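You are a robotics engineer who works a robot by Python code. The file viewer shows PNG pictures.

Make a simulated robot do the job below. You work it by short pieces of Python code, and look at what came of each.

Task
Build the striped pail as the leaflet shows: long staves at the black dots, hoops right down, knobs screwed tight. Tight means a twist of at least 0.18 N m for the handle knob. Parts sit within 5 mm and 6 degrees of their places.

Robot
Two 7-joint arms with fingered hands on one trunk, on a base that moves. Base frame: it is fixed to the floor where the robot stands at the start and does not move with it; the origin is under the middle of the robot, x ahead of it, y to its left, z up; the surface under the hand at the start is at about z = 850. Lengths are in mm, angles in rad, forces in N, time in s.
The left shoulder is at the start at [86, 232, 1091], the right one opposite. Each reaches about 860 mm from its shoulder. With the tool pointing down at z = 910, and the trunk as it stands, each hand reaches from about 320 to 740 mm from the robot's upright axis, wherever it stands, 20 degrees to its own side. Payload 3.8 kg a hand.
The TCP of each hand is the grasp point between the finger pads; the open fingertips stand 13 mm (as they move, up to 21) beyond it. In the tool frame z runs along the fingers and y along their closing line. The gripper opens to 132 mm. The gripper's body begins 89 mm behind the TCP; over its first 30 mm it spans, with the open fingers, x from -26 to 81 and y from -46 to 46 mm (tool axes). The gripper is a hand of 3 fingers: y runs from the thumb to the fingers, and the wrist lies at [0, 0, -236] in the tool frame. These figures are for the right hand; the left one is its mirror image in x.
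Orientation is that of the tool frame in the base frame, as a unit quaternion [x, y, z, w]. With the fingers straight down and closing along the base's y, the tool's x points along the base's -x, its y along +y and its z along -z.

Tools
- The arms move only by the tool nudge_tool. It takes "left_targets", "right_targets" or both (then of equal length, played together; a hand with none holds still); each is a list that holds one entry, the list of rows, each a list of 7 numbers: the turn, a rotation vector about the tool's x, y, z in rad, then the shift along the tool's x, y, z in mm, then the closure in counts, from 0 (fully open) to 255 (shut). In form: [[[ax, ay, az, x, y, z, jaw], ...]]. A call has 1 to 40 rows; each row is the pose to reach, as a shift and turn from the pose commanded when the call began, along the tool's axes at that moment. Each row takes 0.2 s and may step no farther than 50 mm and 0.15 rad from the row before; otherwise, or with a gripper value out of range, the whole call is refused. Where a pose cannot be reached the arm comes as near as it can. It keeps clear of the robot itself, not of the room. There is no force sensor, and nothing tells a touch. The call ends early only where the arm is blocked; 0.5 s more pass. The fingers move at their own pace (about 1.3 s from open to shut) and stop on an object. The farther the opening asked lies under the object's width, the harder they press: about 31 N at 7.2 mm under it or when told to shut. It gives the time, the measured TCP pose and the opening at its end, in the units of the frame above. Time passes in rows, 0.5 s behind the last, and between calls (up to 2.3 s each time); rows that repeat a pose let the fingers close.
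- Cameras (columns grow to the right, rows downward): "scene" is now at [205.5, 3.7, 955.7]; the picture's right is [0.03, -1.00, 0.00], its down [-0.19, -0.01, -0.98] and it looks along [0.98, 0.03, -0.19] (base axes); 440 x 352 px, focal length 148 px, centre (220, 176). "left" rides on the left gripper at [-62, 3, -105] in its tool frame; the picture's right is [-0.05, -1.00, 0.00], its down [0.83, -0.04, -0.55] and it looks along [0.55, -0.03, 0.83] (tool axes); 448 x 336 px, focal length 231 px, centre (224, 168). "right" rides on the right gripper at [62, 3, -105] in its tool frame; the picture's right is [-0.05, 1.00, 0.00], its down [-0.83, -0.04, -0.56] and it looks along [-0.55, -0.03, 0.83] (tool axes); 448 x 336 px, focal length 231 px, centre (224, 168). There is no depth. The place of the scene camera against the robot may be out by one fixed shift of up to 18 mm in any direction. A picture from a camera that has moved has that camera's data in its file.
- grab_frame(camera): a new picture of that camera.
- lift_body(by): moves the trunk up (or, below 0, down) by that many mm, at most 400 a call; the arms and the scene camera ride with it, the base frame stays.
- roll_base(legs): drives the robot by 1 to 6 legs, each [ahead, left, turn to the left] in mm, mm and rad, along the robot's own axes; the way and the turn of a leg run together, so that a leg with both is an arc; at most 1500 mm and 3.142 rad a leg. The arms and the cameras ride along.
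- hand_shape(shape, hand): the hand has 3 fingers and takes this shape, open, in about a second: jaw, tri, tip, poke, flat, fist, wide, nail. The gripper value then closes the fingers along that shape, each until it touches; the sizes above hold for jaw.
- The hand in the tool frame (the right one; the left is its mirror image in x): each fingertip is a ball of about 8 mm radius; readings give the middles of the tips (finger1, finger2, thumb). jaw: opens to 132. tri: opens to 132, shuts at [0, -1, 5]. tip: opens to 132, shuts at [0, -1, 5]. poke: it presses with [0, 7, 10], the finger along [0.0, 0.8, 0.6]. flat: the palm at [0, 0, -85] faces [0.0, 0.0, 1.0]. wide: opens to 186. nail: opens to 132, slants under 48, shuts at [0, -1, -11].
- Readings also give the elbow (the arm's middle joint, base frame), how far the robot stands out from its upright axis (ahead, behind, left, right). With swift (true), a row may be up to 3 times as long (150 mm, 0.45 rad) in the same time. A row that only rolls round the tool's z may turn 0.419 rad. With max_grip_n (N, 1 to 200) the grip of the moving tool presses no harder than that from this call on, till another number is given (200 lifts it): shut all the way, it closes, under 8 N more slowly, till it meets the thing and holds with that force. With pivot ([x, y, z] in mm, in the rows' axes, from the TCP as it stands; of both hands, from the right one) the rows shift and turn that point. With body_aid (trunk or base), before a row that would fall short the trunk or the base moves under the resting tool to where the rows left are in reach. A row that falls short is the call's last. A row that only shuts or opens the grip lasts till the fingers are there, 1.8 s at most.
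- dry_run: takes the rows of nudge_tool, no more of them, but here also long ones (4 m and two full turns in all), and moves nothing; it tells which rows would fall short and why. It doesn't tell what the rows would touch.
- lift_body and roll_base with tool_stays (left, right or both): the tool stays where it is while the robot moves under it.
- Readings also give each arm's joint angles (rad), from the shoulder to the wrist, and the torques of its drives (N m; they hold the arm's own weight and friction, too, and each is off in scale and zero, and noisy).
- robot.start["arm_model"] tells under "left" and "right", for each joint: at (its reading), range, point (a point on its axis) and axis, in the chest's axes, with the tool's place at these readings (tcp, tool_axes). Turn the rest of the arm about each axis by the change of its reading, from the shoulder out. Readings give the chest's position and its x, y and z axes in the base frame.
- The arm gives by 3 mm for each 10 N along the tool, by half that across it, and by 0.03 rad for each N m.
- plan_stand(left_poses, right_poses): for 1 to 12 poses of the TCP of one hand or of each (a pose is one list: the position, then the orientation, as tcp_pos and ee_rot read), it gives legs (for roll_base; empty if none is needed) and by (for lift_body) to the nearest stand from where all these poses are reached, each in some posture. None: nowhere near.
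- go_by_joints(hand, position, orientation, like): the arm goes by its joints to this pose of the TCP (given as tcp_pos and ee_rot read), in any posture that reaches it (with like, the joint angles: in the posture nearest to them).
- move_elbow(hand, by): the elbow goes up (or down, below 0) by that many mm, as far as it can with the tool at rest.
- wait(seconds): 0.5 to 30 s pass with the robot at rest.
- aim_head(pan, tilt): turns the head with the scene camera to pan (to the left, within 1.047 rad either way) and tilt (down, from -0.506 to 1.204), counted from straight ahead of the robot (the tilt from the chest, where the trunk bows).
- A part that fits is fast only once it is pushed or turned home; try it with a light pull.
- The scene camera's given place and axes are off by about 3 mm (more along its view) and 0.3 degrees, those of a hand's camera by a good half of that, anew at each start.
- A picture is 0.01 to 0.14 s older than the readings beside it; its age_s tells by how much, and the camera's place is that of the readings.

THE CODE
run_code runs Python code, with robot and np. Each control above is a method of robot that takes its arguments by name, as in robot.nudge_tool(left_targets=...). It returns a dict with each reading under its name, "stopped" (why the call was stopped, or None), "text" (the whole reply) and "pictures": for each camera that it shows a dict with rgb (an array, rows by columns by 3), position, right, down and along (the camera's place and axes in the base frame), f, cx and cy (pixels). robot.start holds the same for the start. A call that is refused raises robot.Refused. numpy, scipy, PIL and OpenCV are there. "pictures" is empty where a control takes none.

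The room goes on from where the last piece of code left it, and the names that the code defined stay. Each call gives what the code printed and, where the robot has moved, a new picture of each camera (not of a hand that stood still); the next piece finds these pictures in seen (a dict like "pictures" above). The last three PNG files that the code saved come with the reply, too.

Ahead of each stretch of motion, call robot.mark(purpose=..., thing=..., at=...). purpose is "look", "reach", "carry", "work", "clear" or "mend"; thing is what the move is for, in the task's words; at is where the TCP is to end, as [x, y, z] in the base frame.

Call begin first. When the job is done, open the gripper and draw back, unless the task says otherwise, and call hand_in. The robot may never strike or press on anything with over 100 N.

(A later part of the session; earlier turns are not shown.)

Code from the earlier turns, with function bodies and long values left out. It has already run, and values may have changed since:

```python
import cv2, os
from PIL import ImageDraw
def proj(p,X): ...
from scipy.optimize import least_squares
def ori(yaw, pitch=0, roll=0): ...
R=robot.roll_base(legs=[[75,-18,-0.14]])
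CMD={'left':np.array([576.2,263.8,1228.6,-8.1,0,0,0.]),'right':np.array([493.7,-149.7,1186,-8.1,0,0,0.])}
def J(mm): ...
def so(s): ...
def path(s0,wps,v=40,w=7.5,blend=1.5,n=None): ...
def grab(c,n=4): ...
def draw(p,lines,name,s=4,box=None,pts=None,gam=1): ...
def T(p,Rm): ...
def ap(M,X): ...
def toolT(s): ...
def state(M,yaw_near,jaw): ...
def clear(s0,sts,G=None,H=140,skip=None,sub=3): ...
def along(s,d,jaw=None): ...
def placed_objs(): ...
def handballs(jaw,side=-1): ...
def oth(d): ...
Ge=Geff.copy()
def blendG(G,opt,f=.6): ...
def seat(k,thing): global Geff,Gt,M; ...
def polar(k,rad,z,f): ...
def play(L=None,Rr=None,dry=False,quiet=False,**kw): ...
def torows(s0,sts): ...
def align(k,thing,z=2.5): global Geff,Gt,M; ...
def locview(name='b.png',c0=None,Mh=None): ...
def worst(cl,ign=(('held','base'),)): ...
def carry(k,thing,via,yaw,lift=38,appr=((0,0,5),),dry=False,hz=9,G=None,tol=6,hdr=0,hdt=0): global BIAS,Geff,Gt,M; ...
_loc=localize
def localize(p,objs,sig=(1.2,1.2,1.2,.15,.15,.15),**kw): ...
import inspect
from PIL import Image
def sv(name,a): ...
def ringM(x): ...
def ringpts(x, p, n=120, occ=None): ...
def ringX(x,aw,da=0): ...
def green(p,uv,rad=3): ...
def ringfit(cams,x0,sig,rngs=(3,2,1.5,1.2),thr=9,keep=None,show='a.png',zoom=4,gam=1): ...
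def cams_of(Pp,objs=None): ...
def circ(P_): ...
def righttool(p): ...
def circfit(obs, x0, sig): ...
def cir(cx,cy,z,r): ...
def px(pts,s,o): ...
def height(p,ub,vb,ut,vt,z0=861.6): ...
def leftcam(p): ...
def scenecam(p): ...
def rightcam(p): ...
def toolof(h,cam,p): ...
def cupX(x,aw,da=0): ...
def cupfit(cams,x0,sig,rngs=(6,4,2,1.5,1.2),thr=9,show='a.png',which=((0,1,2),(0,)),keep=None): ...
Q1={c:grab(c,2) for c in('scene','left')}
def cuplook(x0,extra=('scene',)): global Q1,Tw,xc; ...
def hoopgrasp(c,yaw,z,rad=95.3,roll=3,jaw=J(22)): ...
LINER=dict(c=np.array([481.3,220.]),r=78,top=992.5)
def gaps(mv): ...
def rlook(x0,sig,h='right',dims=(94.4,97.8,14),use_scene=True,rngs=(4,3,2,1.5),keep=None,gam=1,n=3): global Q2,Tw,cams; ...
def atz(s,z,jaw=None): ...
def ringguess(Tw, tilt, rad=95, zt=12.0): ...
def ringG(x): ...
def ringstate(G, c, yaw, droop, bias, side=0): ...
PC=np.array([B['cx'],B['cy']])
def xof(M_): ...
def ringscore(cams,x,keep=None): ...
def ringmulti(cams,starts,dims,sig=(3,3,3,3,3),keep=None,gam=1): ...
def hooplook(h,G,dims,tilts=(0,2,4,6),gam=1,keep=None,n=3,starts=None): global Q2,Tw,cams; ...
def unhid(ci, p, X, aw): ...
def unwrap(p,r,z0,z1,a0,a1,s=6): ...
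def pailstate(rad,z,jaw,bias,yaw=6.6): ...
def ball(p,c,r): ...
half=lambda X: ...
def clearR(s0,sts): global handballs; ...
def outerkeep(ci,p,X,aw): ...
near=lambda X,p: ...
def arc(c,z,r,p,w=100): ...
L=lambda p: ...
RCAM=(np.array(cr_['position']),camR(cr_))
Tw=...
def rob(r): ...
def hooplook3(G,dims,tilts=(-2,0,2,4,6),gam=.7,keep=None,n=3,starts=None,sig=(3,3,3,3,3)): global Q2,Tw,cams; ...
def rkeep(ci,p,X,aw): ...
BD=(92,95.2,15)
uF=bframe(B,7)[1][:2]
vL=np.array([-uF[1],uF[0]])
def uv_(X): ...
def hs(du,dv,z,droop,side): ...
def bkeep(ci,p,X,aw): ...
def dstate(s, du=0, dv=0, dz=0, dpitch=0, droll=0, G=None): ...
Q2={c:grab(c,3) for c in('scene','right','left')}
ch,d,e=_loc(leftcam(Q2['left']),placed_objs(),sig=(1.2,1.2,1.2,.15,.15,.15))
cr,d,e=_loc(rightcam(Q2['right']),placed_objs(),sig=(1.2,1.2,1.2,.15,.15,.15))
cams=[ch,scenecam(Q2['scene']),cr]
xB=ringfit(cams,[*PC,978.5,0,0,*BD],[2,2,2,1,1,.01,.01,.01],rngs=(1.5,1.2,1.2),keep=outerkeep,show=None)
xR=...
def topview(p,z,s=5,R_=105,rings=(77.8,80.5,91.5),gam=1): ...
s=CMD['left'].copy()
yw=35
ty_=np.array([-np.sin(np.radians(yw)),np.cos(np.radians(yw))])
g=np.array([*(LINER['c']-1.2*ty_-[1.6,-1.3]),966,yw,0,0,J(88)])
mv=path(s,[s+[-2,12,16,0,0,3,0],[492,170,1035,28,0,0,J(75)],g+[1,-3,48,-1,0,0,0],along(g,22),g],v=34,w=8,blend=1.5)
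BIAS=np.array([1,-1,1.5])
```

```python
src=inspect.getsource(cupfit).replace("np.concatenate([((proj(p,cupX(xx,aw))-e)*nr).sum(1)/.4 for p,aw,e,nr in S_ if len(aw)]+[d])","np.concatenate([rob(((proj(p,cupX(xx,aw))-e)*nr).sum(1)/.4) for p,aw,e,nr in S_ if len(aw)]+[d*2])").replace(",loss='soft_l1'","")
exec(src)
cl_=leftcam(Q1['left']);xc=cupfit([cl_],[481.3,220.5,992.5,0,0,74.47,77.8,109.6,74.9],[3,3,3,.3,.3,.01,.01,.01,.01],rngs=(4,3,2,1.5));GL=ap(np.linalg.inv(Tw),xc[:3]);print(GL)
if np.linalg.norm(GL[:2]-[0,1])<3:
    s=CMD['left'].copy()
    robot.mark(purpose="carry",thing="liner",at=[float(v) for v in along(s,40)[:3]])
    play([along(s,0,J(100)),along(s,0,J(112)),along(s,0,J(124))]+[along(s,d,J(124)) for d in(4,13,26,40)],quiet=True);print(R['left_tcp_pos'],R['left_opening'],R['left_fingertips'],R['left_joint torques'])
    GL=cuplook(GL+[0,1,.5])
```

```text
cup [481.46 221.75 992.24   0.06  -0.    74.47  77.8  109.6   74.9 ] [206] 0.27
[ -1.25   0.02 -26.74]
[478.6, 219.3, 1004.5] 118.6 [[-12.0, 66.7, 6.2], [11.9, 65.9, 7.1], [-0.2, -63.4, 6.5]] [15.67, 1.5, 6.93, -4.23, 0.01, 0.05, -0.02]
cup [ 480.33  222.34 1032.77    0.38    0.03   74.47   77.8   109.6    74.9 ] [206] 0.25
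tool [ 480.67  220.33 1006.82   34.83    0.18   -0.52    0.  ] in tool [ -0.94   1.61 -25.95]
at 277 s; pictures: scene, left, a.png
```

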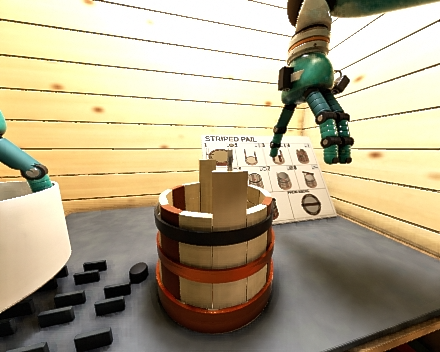

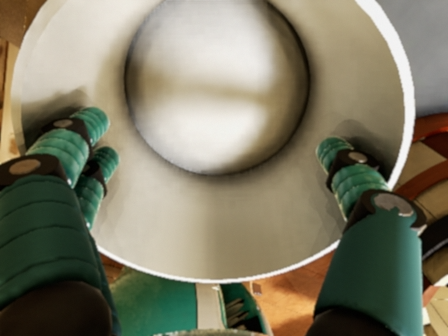

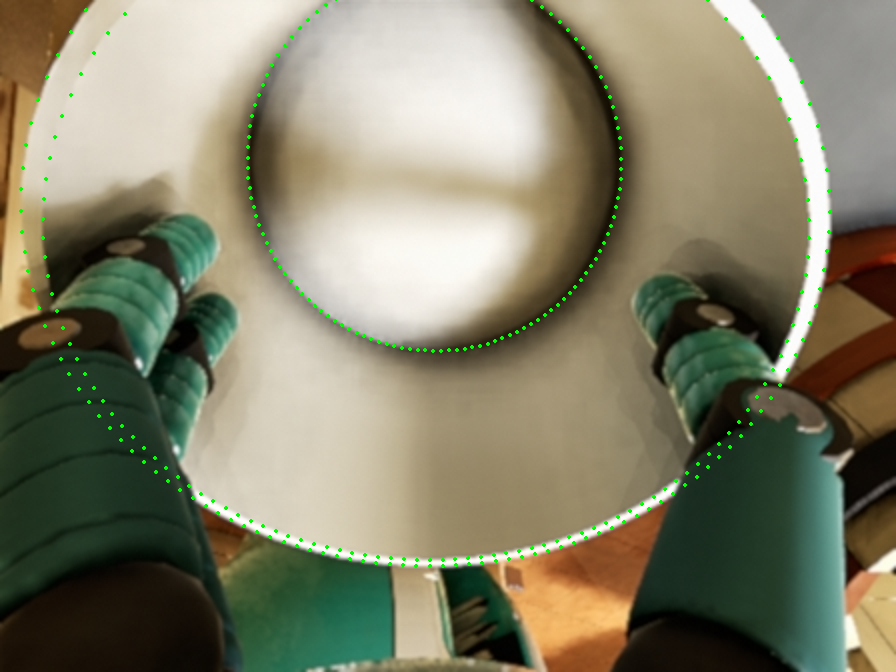

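```python
HL=111.3
def cupG(xc): return np.linalg.inv(Tw)@ringM(xc)@T([0,0,-HL],np.eye(3))   # bottom centre of the liner in the tool
G=cupG(xc);s=CMD['left'].copy();jw=s[6];bL=np.array([-.3,.5,2.3])
hov=s.copy();hov[:3]=np.array([*PC,1094])-so(s).apply(G[:3,3])-bL;print(hov)
mv=path(s,[[490,185,1075,35,0,0,jw],[513,75,1178,35,0,0,jw],hov+[-3,25,3,0,0,0,0],hov],v=34,w=8,blend=2.5)
for st in mv:
    c=ap(toolT(st)@G,[0,0,0])+bL;d=np.linalg.norm(c[:2]-PC);db=min(np.linalg.norm(c[:2]-PC-k*87*uF) for k in(-1,1))
    print(st[:3].round(),'rim',round(max(d-78-96,c[2]-1009)),'long',round(max(db-78-21,c[2]-1083)))
robot.mark(purpose="carry",thing="liner",at=[float(v) for v in hov[:3]])
play(mv,quiet=True);print(R['left_tcp_pos'],R['left_opening'],R['left_fingertips'],R['left_joint angles'])
def linerlook(G,n=3):
    global Q2,Tw,cams,xc
    Q2={c:grab(c,n) for c in('scene','left','right')};ch=leftcam(Q2['left']);Tw=toolof('left',ch,Q2['left'])
    cr,d,e=_loc(rightcam(Q2['right']),placed_objs(),sig=(1.2,1.2,1.2,.15,.15,.15));print('right cam',cr['position']-RCAM[0],len(e));cams=[ch,scenecam(Q2['scene']),cr]
    x0=xof(Tw@G@T([0,0,HL],np.eye(3)));xc=cupfit([ch],[*x0,74.47,77.8,109.6,74.9],[3,3,3,2,2,.01,.01,.01,.01],rngs=(4,3,2,1.5,1.2),show=None);G=cupG(xc);xb=xof(Tw@G)
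    print('tool seen - cmd',(state(Tw,35,0)-CMD['left'])[:6],'bottom in tool',G[:3,3],'bottom by hand cam',uv_(xb),np.round(xb[2:],2))
    return G,xb
G,xb=linerlook(G)
Lb=[(ap(Tw@G,cir(0,0,0,77.8)),(255,0,255))]
draw(cams[1],Lb,'a.png',8,(140,60,300,220));draw(cams[2],Lb,'b.png',6,(110,180,345,336))
```

```text
[ 537.5   -68.36 1177.03   35.      0.      0.     15.45]
[ 481.  217. 1012.] rim 117 long 198
[ 484.  209. 1029.] rim 108 long 190
[ 487.  194. 1055.] rim 93 long 176
[ 492.  175. 1081.] rim 74 long 158
[ 497.  153. 1105.] rim 51 long 137
[ 502.  129. 1127.] rim 35 long 115
[ 507.  106. 1149.] rim 57 long 93
[ 512.   80. 1167.] rim 75 long 71
[ 517.   51. 1177.] rim 85 long 47
[ 523.   20. 1179.] rim 87 long 22
[ 529.  -13. 1179.] rim 87 long 13
[ 534.  -43. 1179.] rim 87 long 13
[ 537.  -62. 1178.] rim 86 long 12
[ 537.  -68. 1177.] rim 85 long 11
[534.6, -68.0, 1176.0] 120.8 [[-12.0, 66.7, 6.2], [12.3, 66.9, 6.1], [0.3, -60.3, 6.0]] [2.222, 0.688, -1.555, 1.312, -0.998, 1.62, 0.248]
right cam [-1.14  1.21  1.51] 7
cup [ 536.39  -65.74 1204.69    0.52    0.19   74.47   77.8   109.6    74.9 ] [223] 0.21
tool seen - cmd [-1.07  0.62  1.66 -0.09  0.31 -0.34] bottom in tool [-0.94  3.21 85.27] bottom by hand cam [-0.1  -0.08] [1093.4     0.52    0.19]
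at 280 s; pictures: scene, left, a.png, b.png
```

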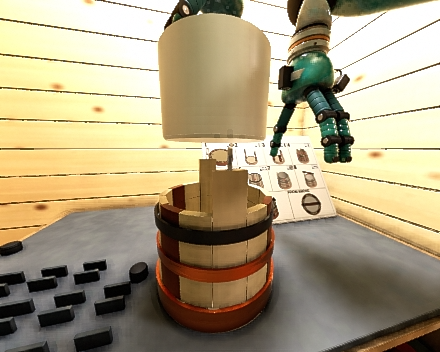

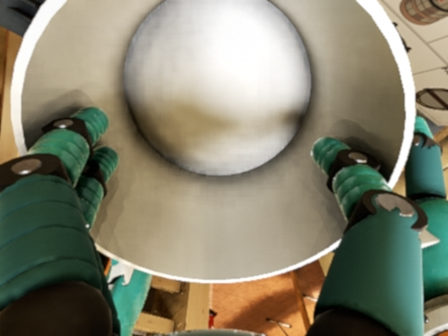

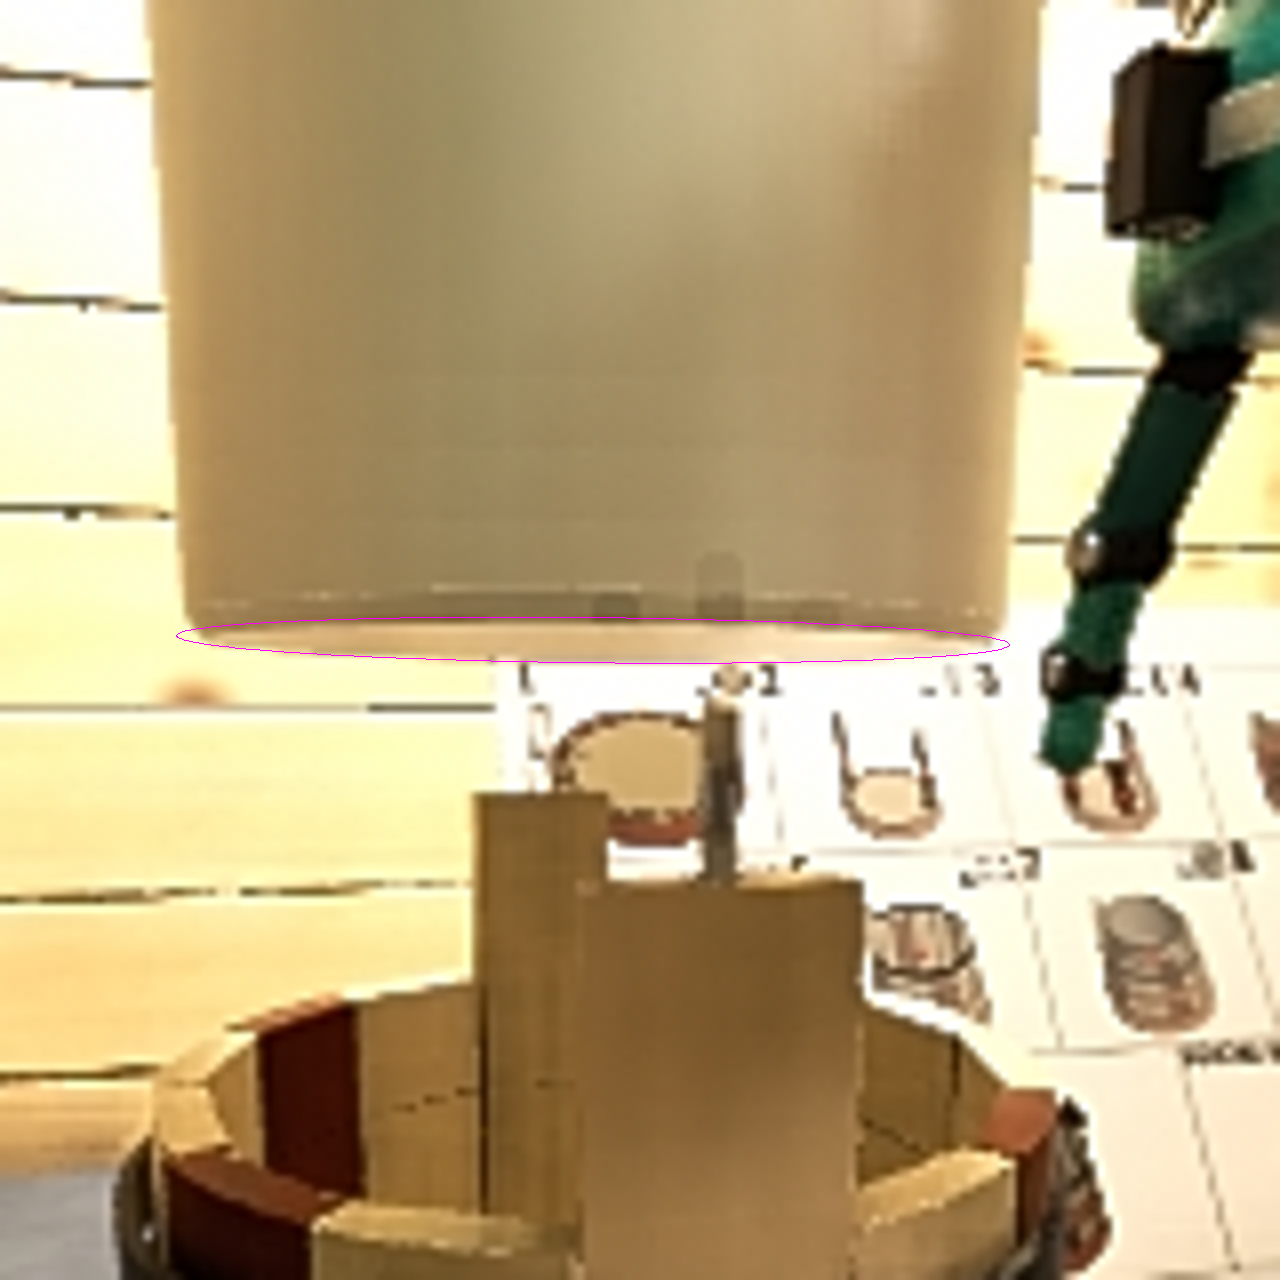

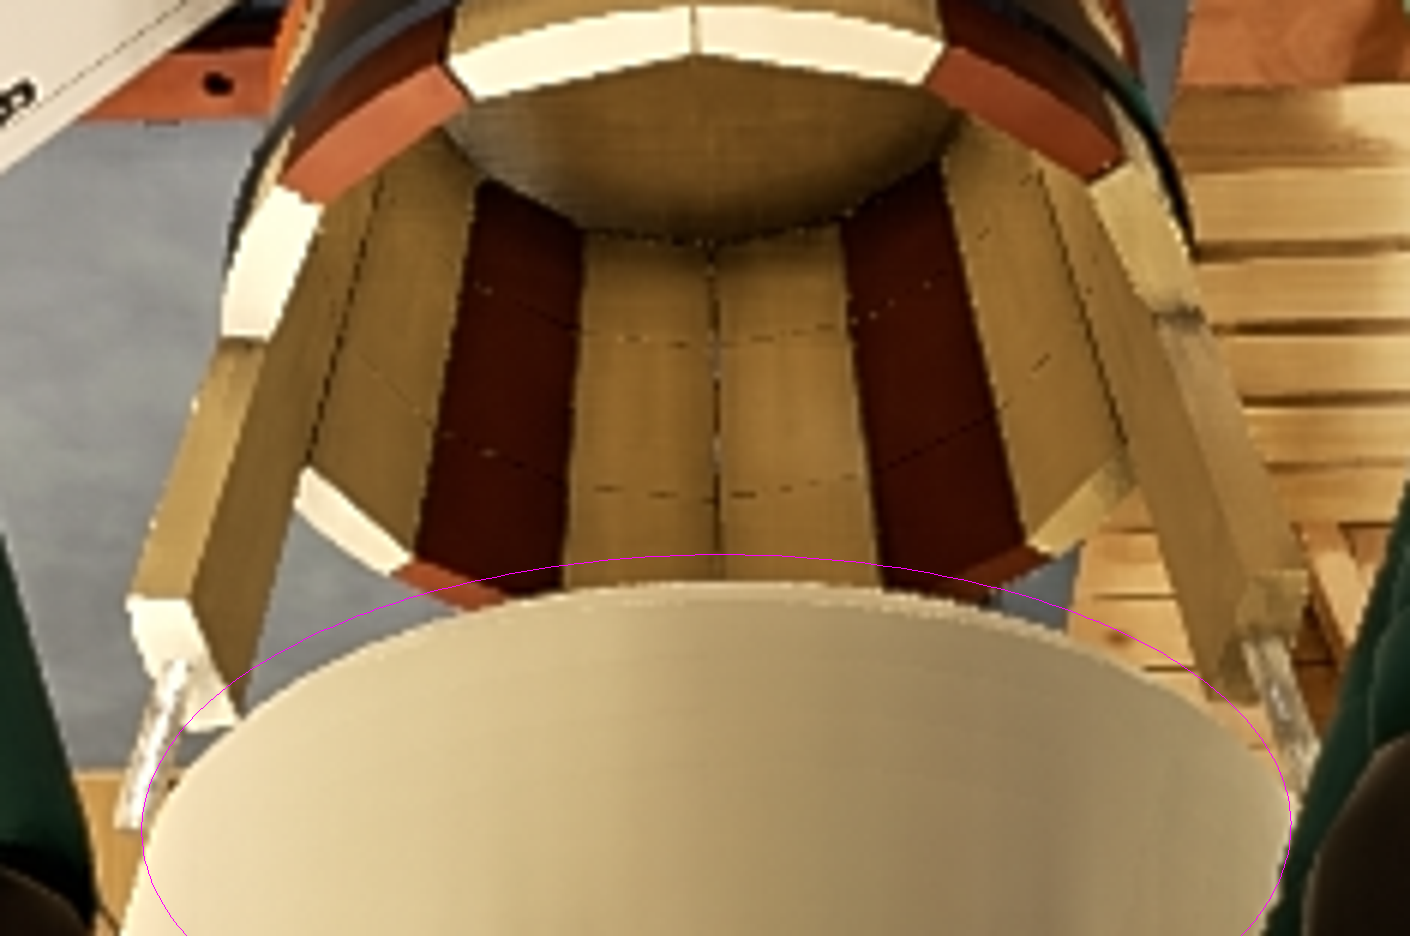

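```python
def partstate(G,c,tu,tv,bias,yaw,jaw):
    # tool state that puts the part's origin at c with its axis leaning tu (toward far) and tv (toward left), deg
    want=np.r_[np.sin(np.radians(tu))*uF+np.sin(np.radians(tv))*vL]
    pr=least_squares(lambda pr:ori(yaw,*pr).apply(G[:3,2])[:2]-want,[0,0]).x
    return np.array([*(np.array(c)-ori(yaw,*pr).apply(G[:3,3])-bias),yaw,*pr,jaw])
def effG(G): return np.linalg.inv(toolT(CMD['left']))@Tw@G
def ls(du,dv,z,tv,tu=0): return partstate(Ge,[*(PC+du*uF+dv*vL),z],tu,tv,np.zeros(3),35,jw)
Ge=effG(G);s=CMD['left'].copy()
mv=path(s,[ls(0,-.5,1070,.7),ls(.2,-2,1030,2.3),ls(.3,-2.2,1015,2.5)],v=20,w=3,blend=1.5);print(mv.round(1))
robot.mark(purpose="carry",thing="liner",at=[float(v) for v in mv[-1,:3]])
play(mv,quiet=True);print(R['left_tcp_pos'],R['left_opening'],R['left_joint torques'])
G,xb=linerlook(G)
Lb=[(ap(Tw@G,cir(0,0,3,77.5)),(255,0,255)),(ap(Tw@G,cir(0,0,60,77.5)),(255,0,255)),(cir(*PC,1009,91.5),(0,255,0))]
draw(cams[1],Lb,'a.png',9,(145,140,290,250));draw(cams[2],Lb,'b.png',6,(110,150,345,336))
```

```text
[[ 537.4  -68.  1171.4   35.    -0.1   -0.3   15.5]
 [ 537.3  -67.2 1155.9   35.    -0.4   -1.    15.5]
 [ 537.3  -66.6 1137.9   35.    -0.8   -1.7   15.5]
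 [ 537.3  -66.3 1119.8   35.    -1.1   -2.3   15.5]
 [ 537.4  -66.1 1104.3   35.    -1.3   -2.7   15.5]
 [ 537.4  -66.  1098.7   35.    -1.3   -2.7   15.5]]
[535.5, -67.3, 1098.8] 123.0 [22.81, 3.58, 6.89, -5.68, 0.04, -0.04, 0.0]
right cam [-0.8   1.17  1.46] 2
cup [ 537.34  -61.08 1126.48   -1.73    0.03   74.47   77.8   109.6    74.9 ] [211] 0.2
tool seen - cmd [ 0.71  0.73  2.17 -0.16  0.14 -0.3 ] bottom in tool [-1.56  5.75 85.46] bottom by hand cam [1.18 0.06] [1015.23   -1.73    0.03]
at 282 s; pictures: scene, left, a.png, b.png
```

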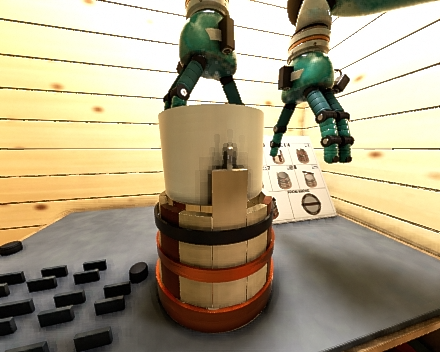

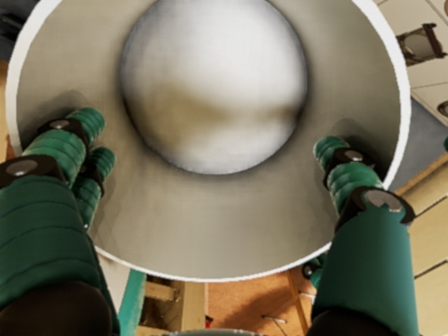

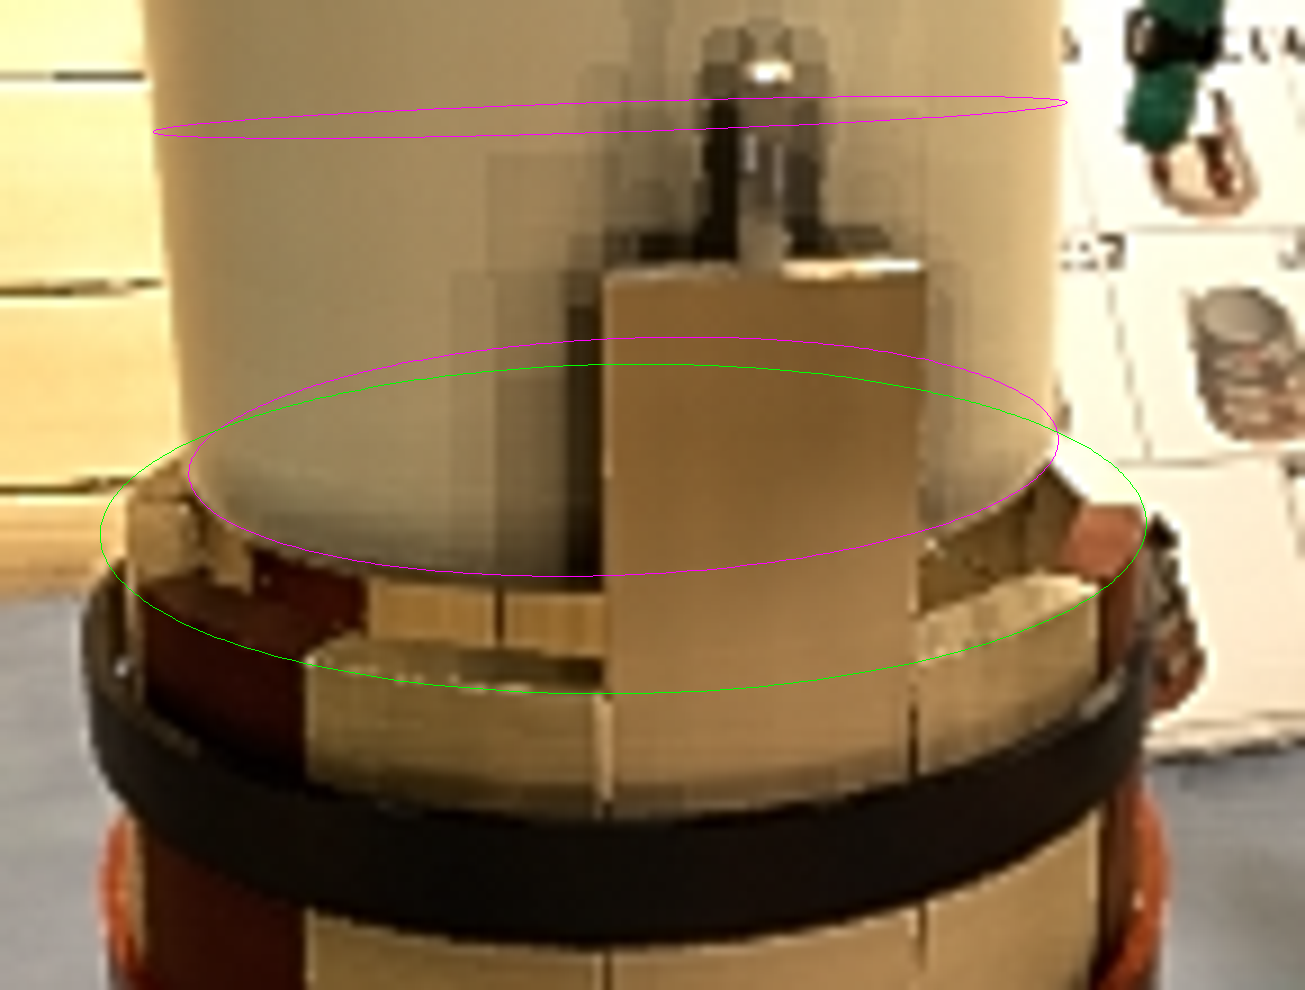

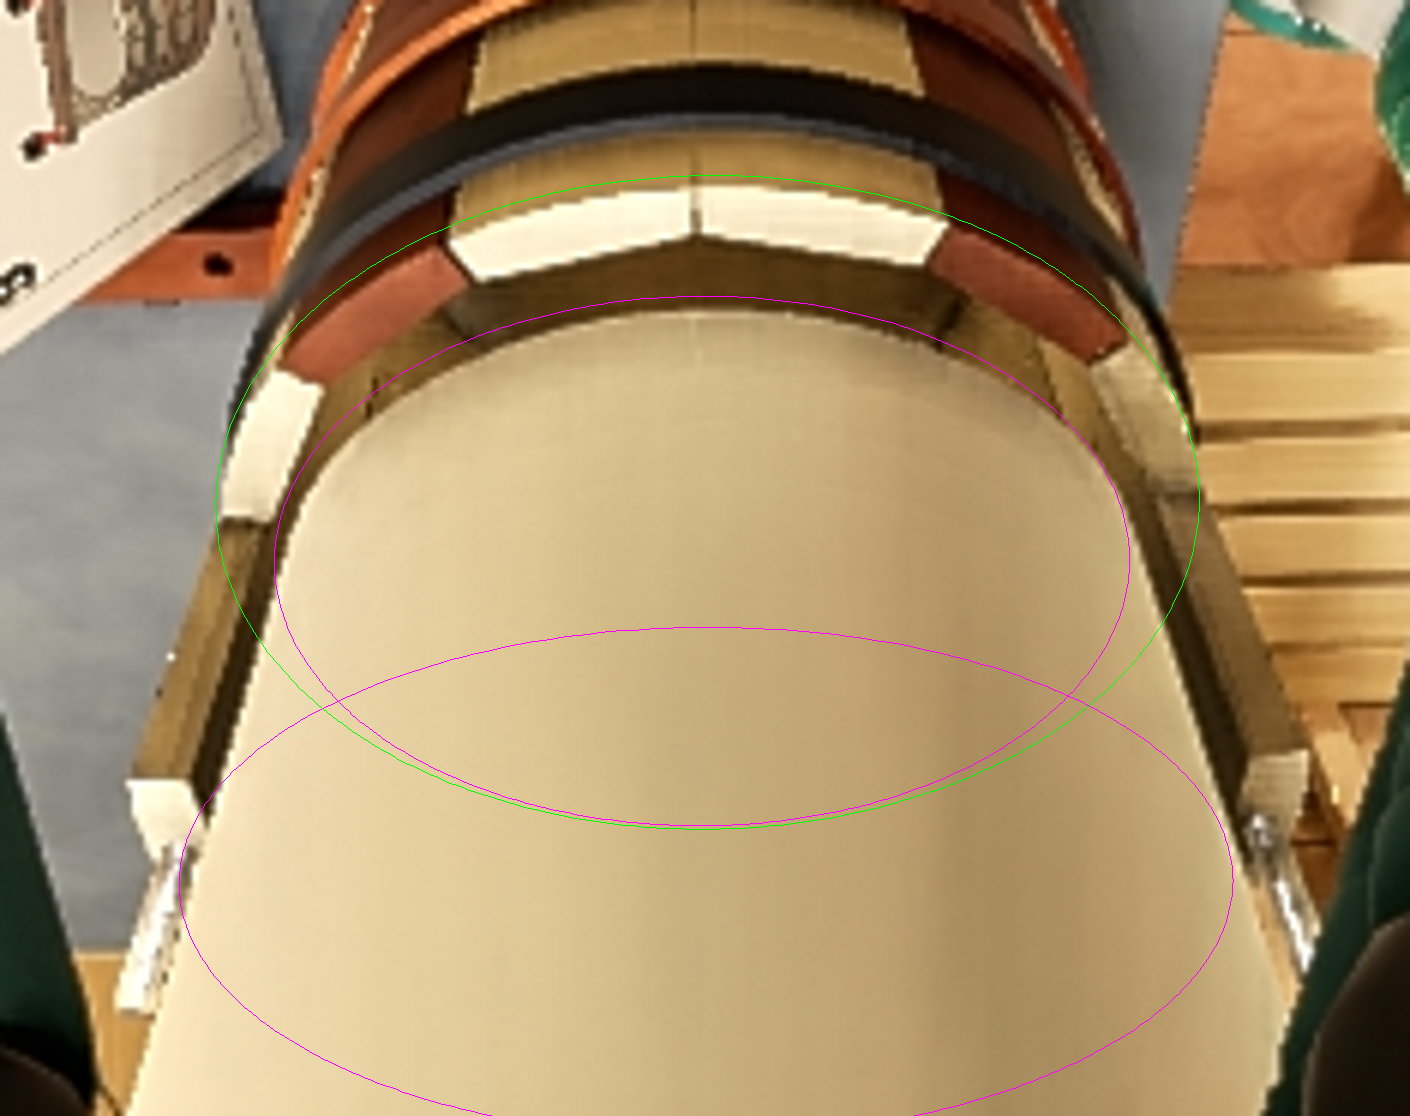

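```python
s=CMD['left'].copy()
mv=np.array([dstate(s,du,dv,dz) for du,dv,dz in((-.5,-2.2,-1),(-.7,-3.1,-3),(-.7,-3.1,-7),(-.7,-3.1,-9.8))])
robot.mark(purpose="carry",thing="liner",at=[float(v) for v in mv[-1,:3]])
play(mv,quiet=True);print(R['left_tcp_pos'],R['left_opening'],R['left_joint torques'])
G,xb=linerlook(G)
Lb=[(ap(Tw@G,cir(0,0,3,77.5)),(255,0,255)),(ap(Tw@G,cir(0,0,60,77.5)),(255,0,255)),(cir(*PC,1009,91.5),(0,255,0))]
draw(cams[1],Lb,'a.png',9,(145,140,290,250));draw(cams[2],Lb,'b.png',6,(110,150,345,336))
```

```text
[535.2, -70.2, 1088.4] 123.3 [22.7, 3.9, 6.89, -5.68, 0.02, -0.06, 0.01]
right cam [-1.01  1.19  1.28] 1
cup [ 536.56  -65.1  1117.2    -1.48   -0.03   74.47   77.8   109.6    74.9 ] [218] 0.21
tool seen - cmd [ 0.45 -0.27  2.71 -0.07  0.27 -0.25] bottom in tool [-1.67  6.22 85.47] bottom by hand cam [ 0.11 -3.38] [1005.94   -1.48   -0.03]
at 283 s; pictures: scene, left, a.png, b.png
```

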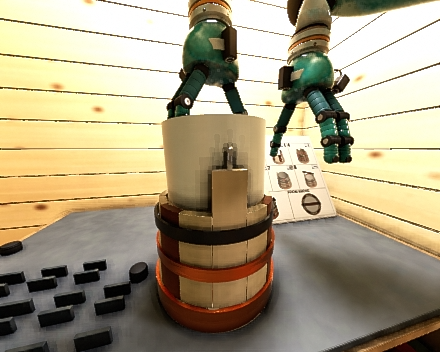

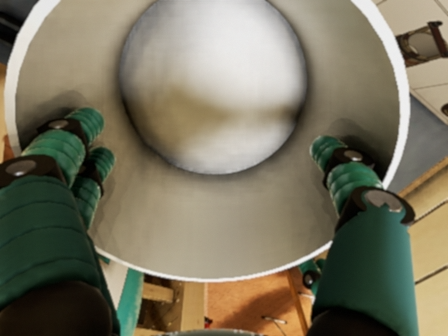

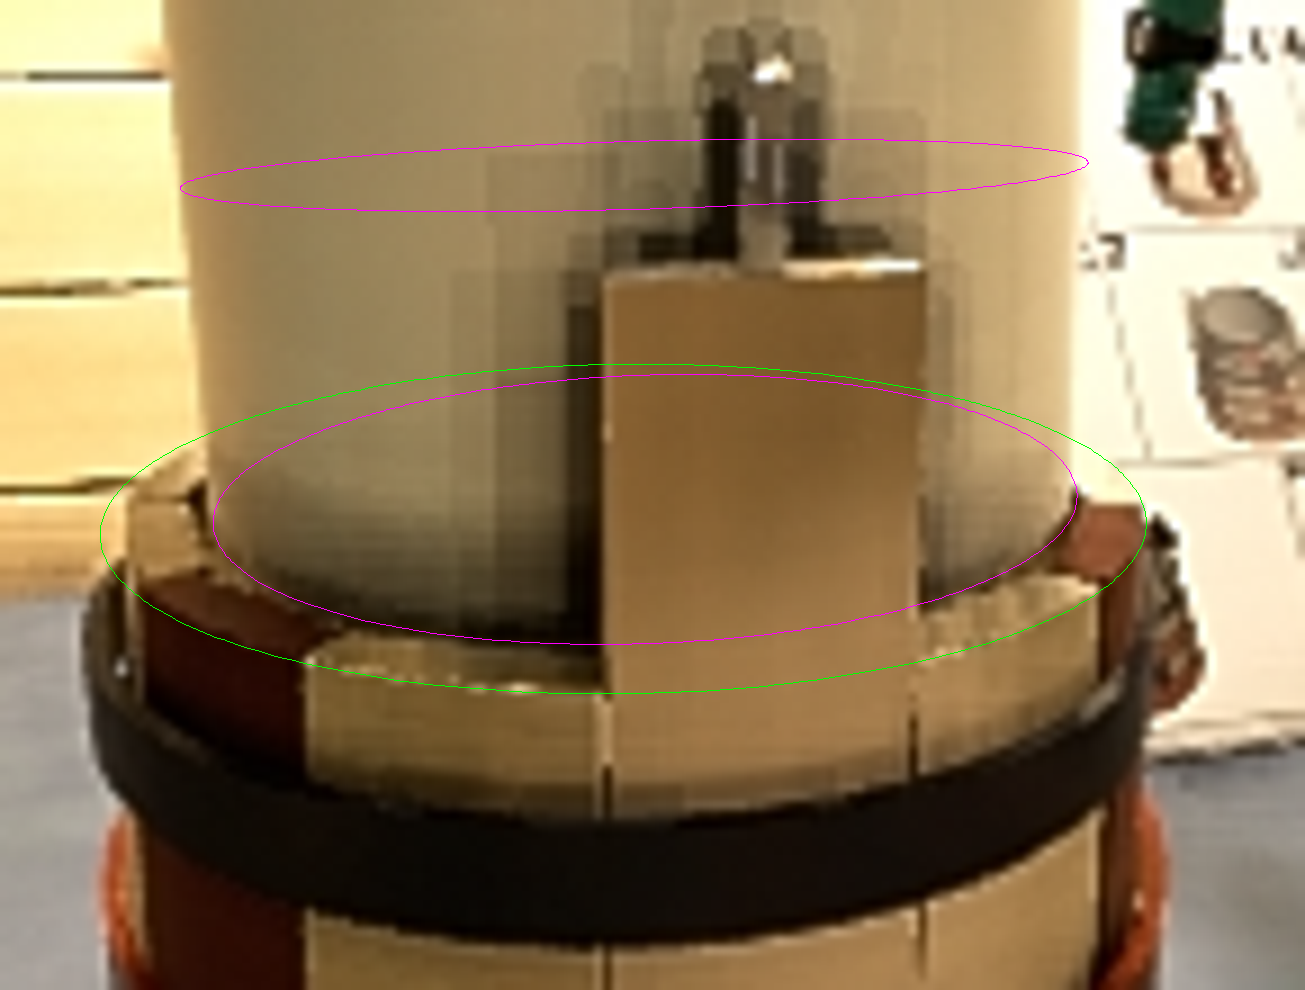

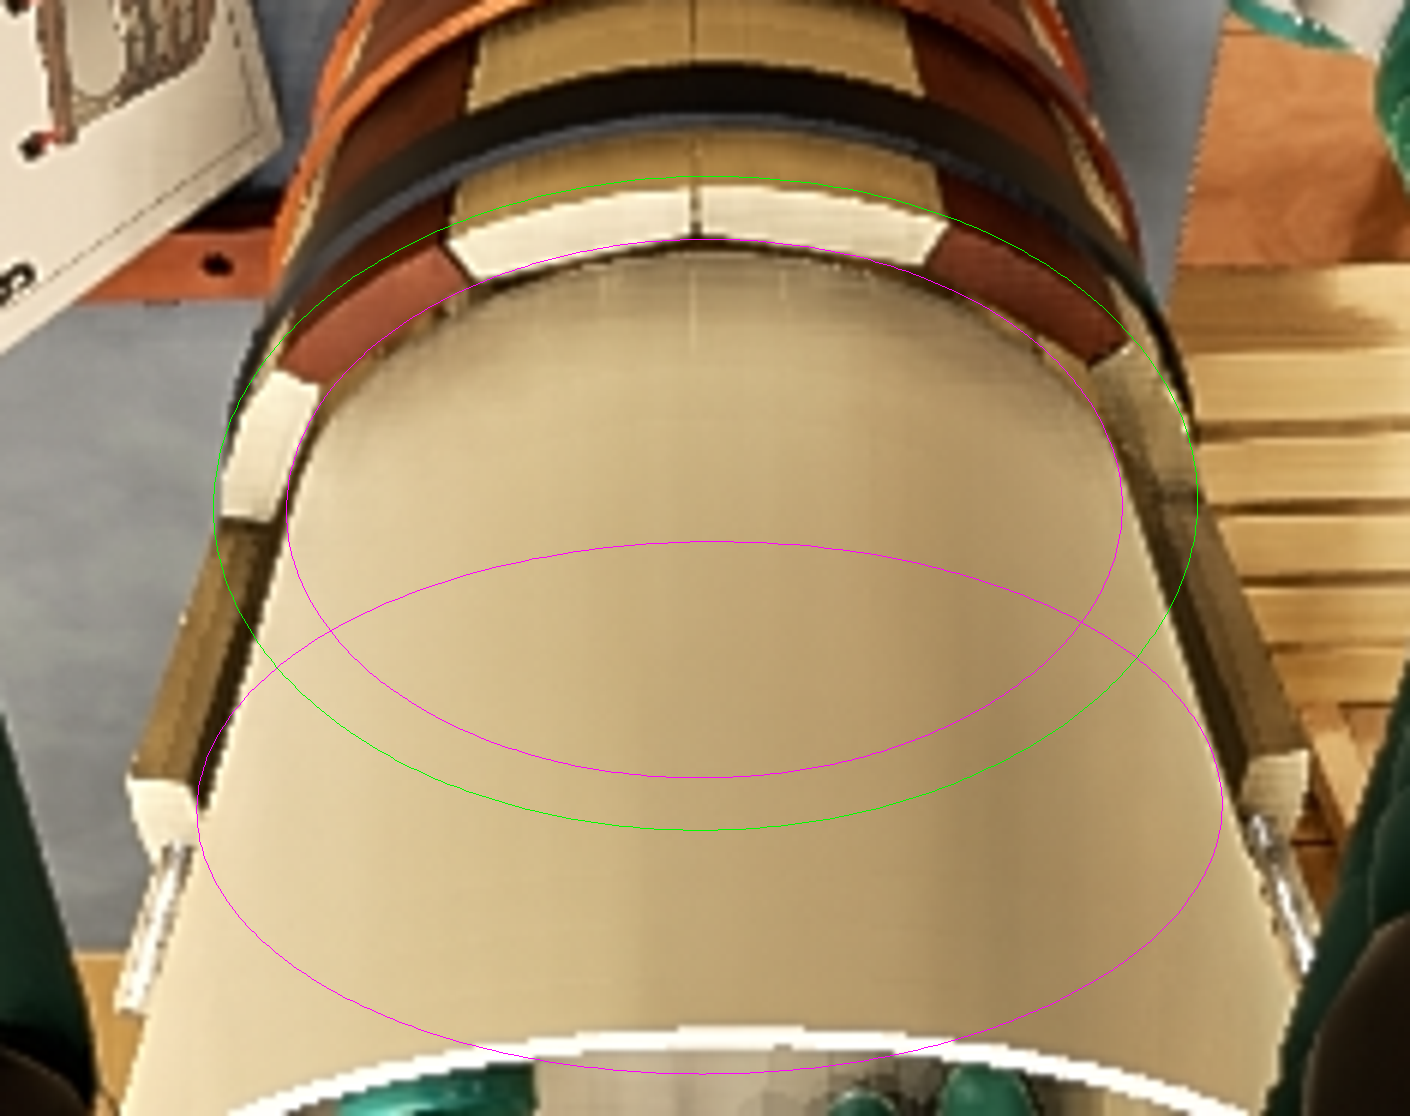

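```python
s=CMD['left'].copy();Ge=effG(G)
def ls(du,dv,z,tv,tu=0): return partstate(Ge,[*(PC+du*uF+dv*vL),z],tu,tv,np.zeros(3),35,jw)
mv=np.array([ls(0,dv,z,tv) for dv,z,tv in((-1.3,1005,1.5),(-.6,1003,1.4),(-.6,999,1.1),(-.8,993,.6),(-.9,985,.2))])
robot.mark(purpose="carry",thing="liner",at=[float(v) for v in mv[-1,:3]])
play(mv,quiet=True);print(R['left_tcp_pos'],R['left_opening'],R['left_joint torques'])
G,xb=linerlook(G)
Lb=[(ap(Tw@G,cir(0,0,60,77.5)),(255,0,255)),(cir(*PC,1009,91.5),(0,255,0))]
draw(cams[1],Lb,'a.png',9,(145,140,290,250));draw(cams[2],Lb,'b.png',6,(110,150,345,336))
```

```text
[536.2, -68.0, 1069.3] 123.3 [23.54, 3.69, 7.08, -5.52, 0.13, 0.06, -0.01]
right cam [-1.25  1.04  1.11] 0
cup [ 536.8   -63.68 1096.71   -0.2    -0.07   74.47   77.8   109.6    74.9 ] [221] 0.22
tool seen - cmd [ 1.14  1.07  3.09 -0.14  0.26 -0.32] bottom in tool [-1.72  6.35 85.42] bottom by hand cam [0.87 0.46] [985.41  -0.2   -0.07]
at 285 s; pictures: scene, left, a.png, b.png
```

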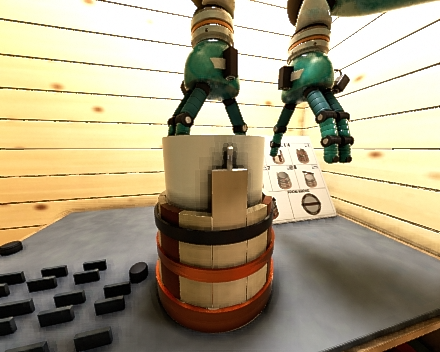

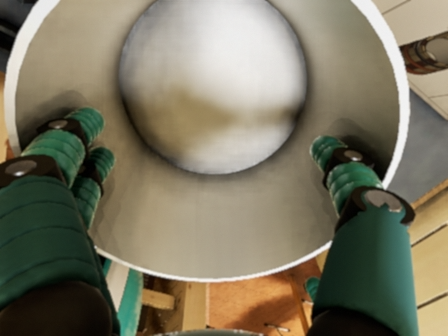

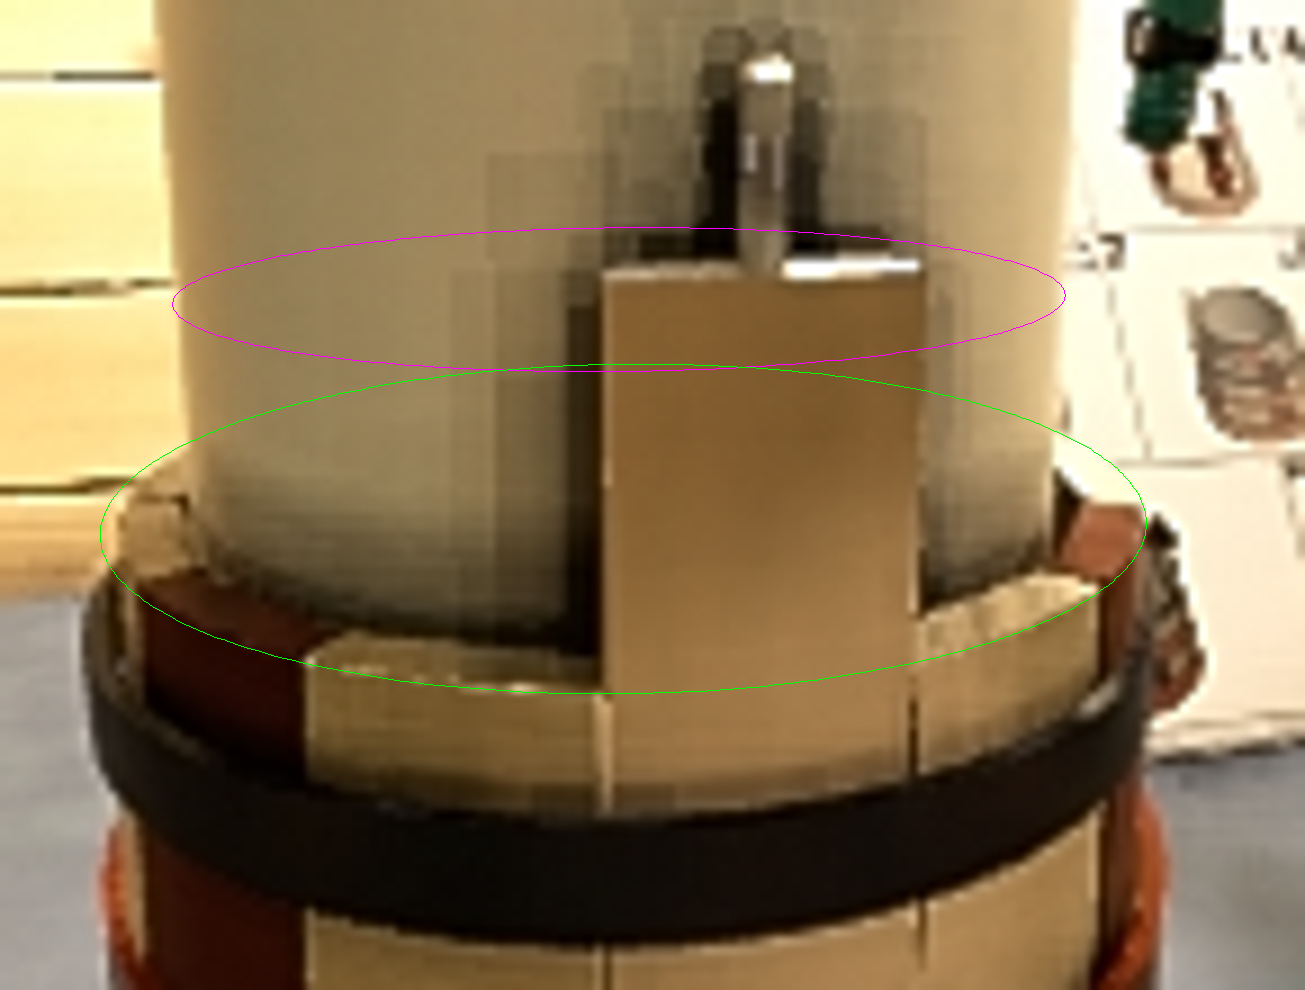

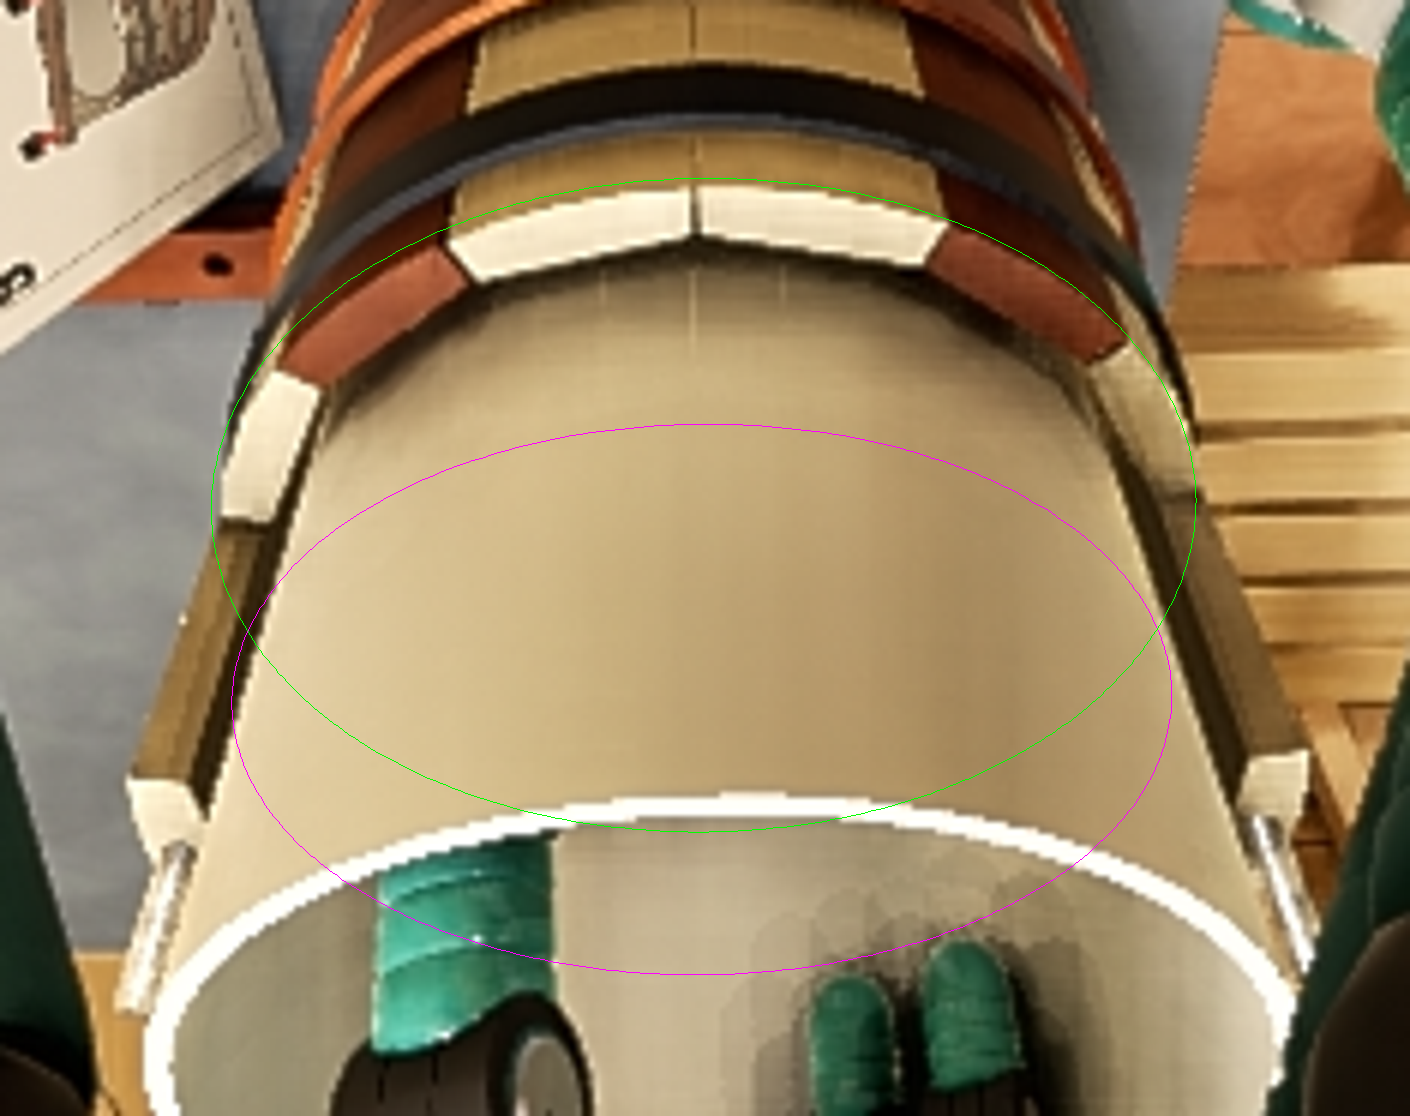

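```python
s=CMD['left'].copy();Ge=effG(G)
mv=path(s,[ls(-.3,-.2,960,0),ls(-.3,-.2,902,0)],v=22,blend=1.2);mv=np.vstack([mv,[ls(-.3,-.2,896,0),ls(-.3,-.2,891.5,0)]]);BIAS=np.array([1,1,3.]);print(mv[:,2].round(),clear(s,mv))
robot.mark(purpose="carry",thing="liner",at=[float(v) for v in mv[-1,:3]])
play(mv,quiet=True);print(R['left_tcp_pos'],R['left_opening'],R['left_joint torques'])
G,xb=linerlook(G)
draw(cams[2],[],'b.png',6,(110,150,345,336))
```

```text
[1059. 1037. 1015.  994.  985.  979.  974.] {('hand', 'slot12'): (2.2, 3.7), ('hand', 'slot5'): (-1.5, 4.0), ('hand', 'slot13'): (7.9, 7.0), ('hand', 'slot4'): (-0.7, 4.0), ('hand', 'slot11'): (3.2, 3.7), ('hand', 'slot10'): (13.1, 7.0)}
[535.7, -69.8, 977.5] 122.6 [20.07, 2.8, 5.38, -3.9, 0.09, -0.09, 0.0]
right cam [-2.57  1.43  1.49] 16
cup [ 535.24  -65.51 1004.15    0.15   -0.04   74.47   77.8   109.6    74.9 ] [218] 0.27
tool seen - cmd [ 0.7   0.25  4.18 -0.22  0.14 -0.53] bottom in tool [-2.1   7.08 85.12] bottom by hand cam [-0.86 -0.49] [892.85   0.15  -0.04]
at 287 s; pictures: scene, left, b.png
```

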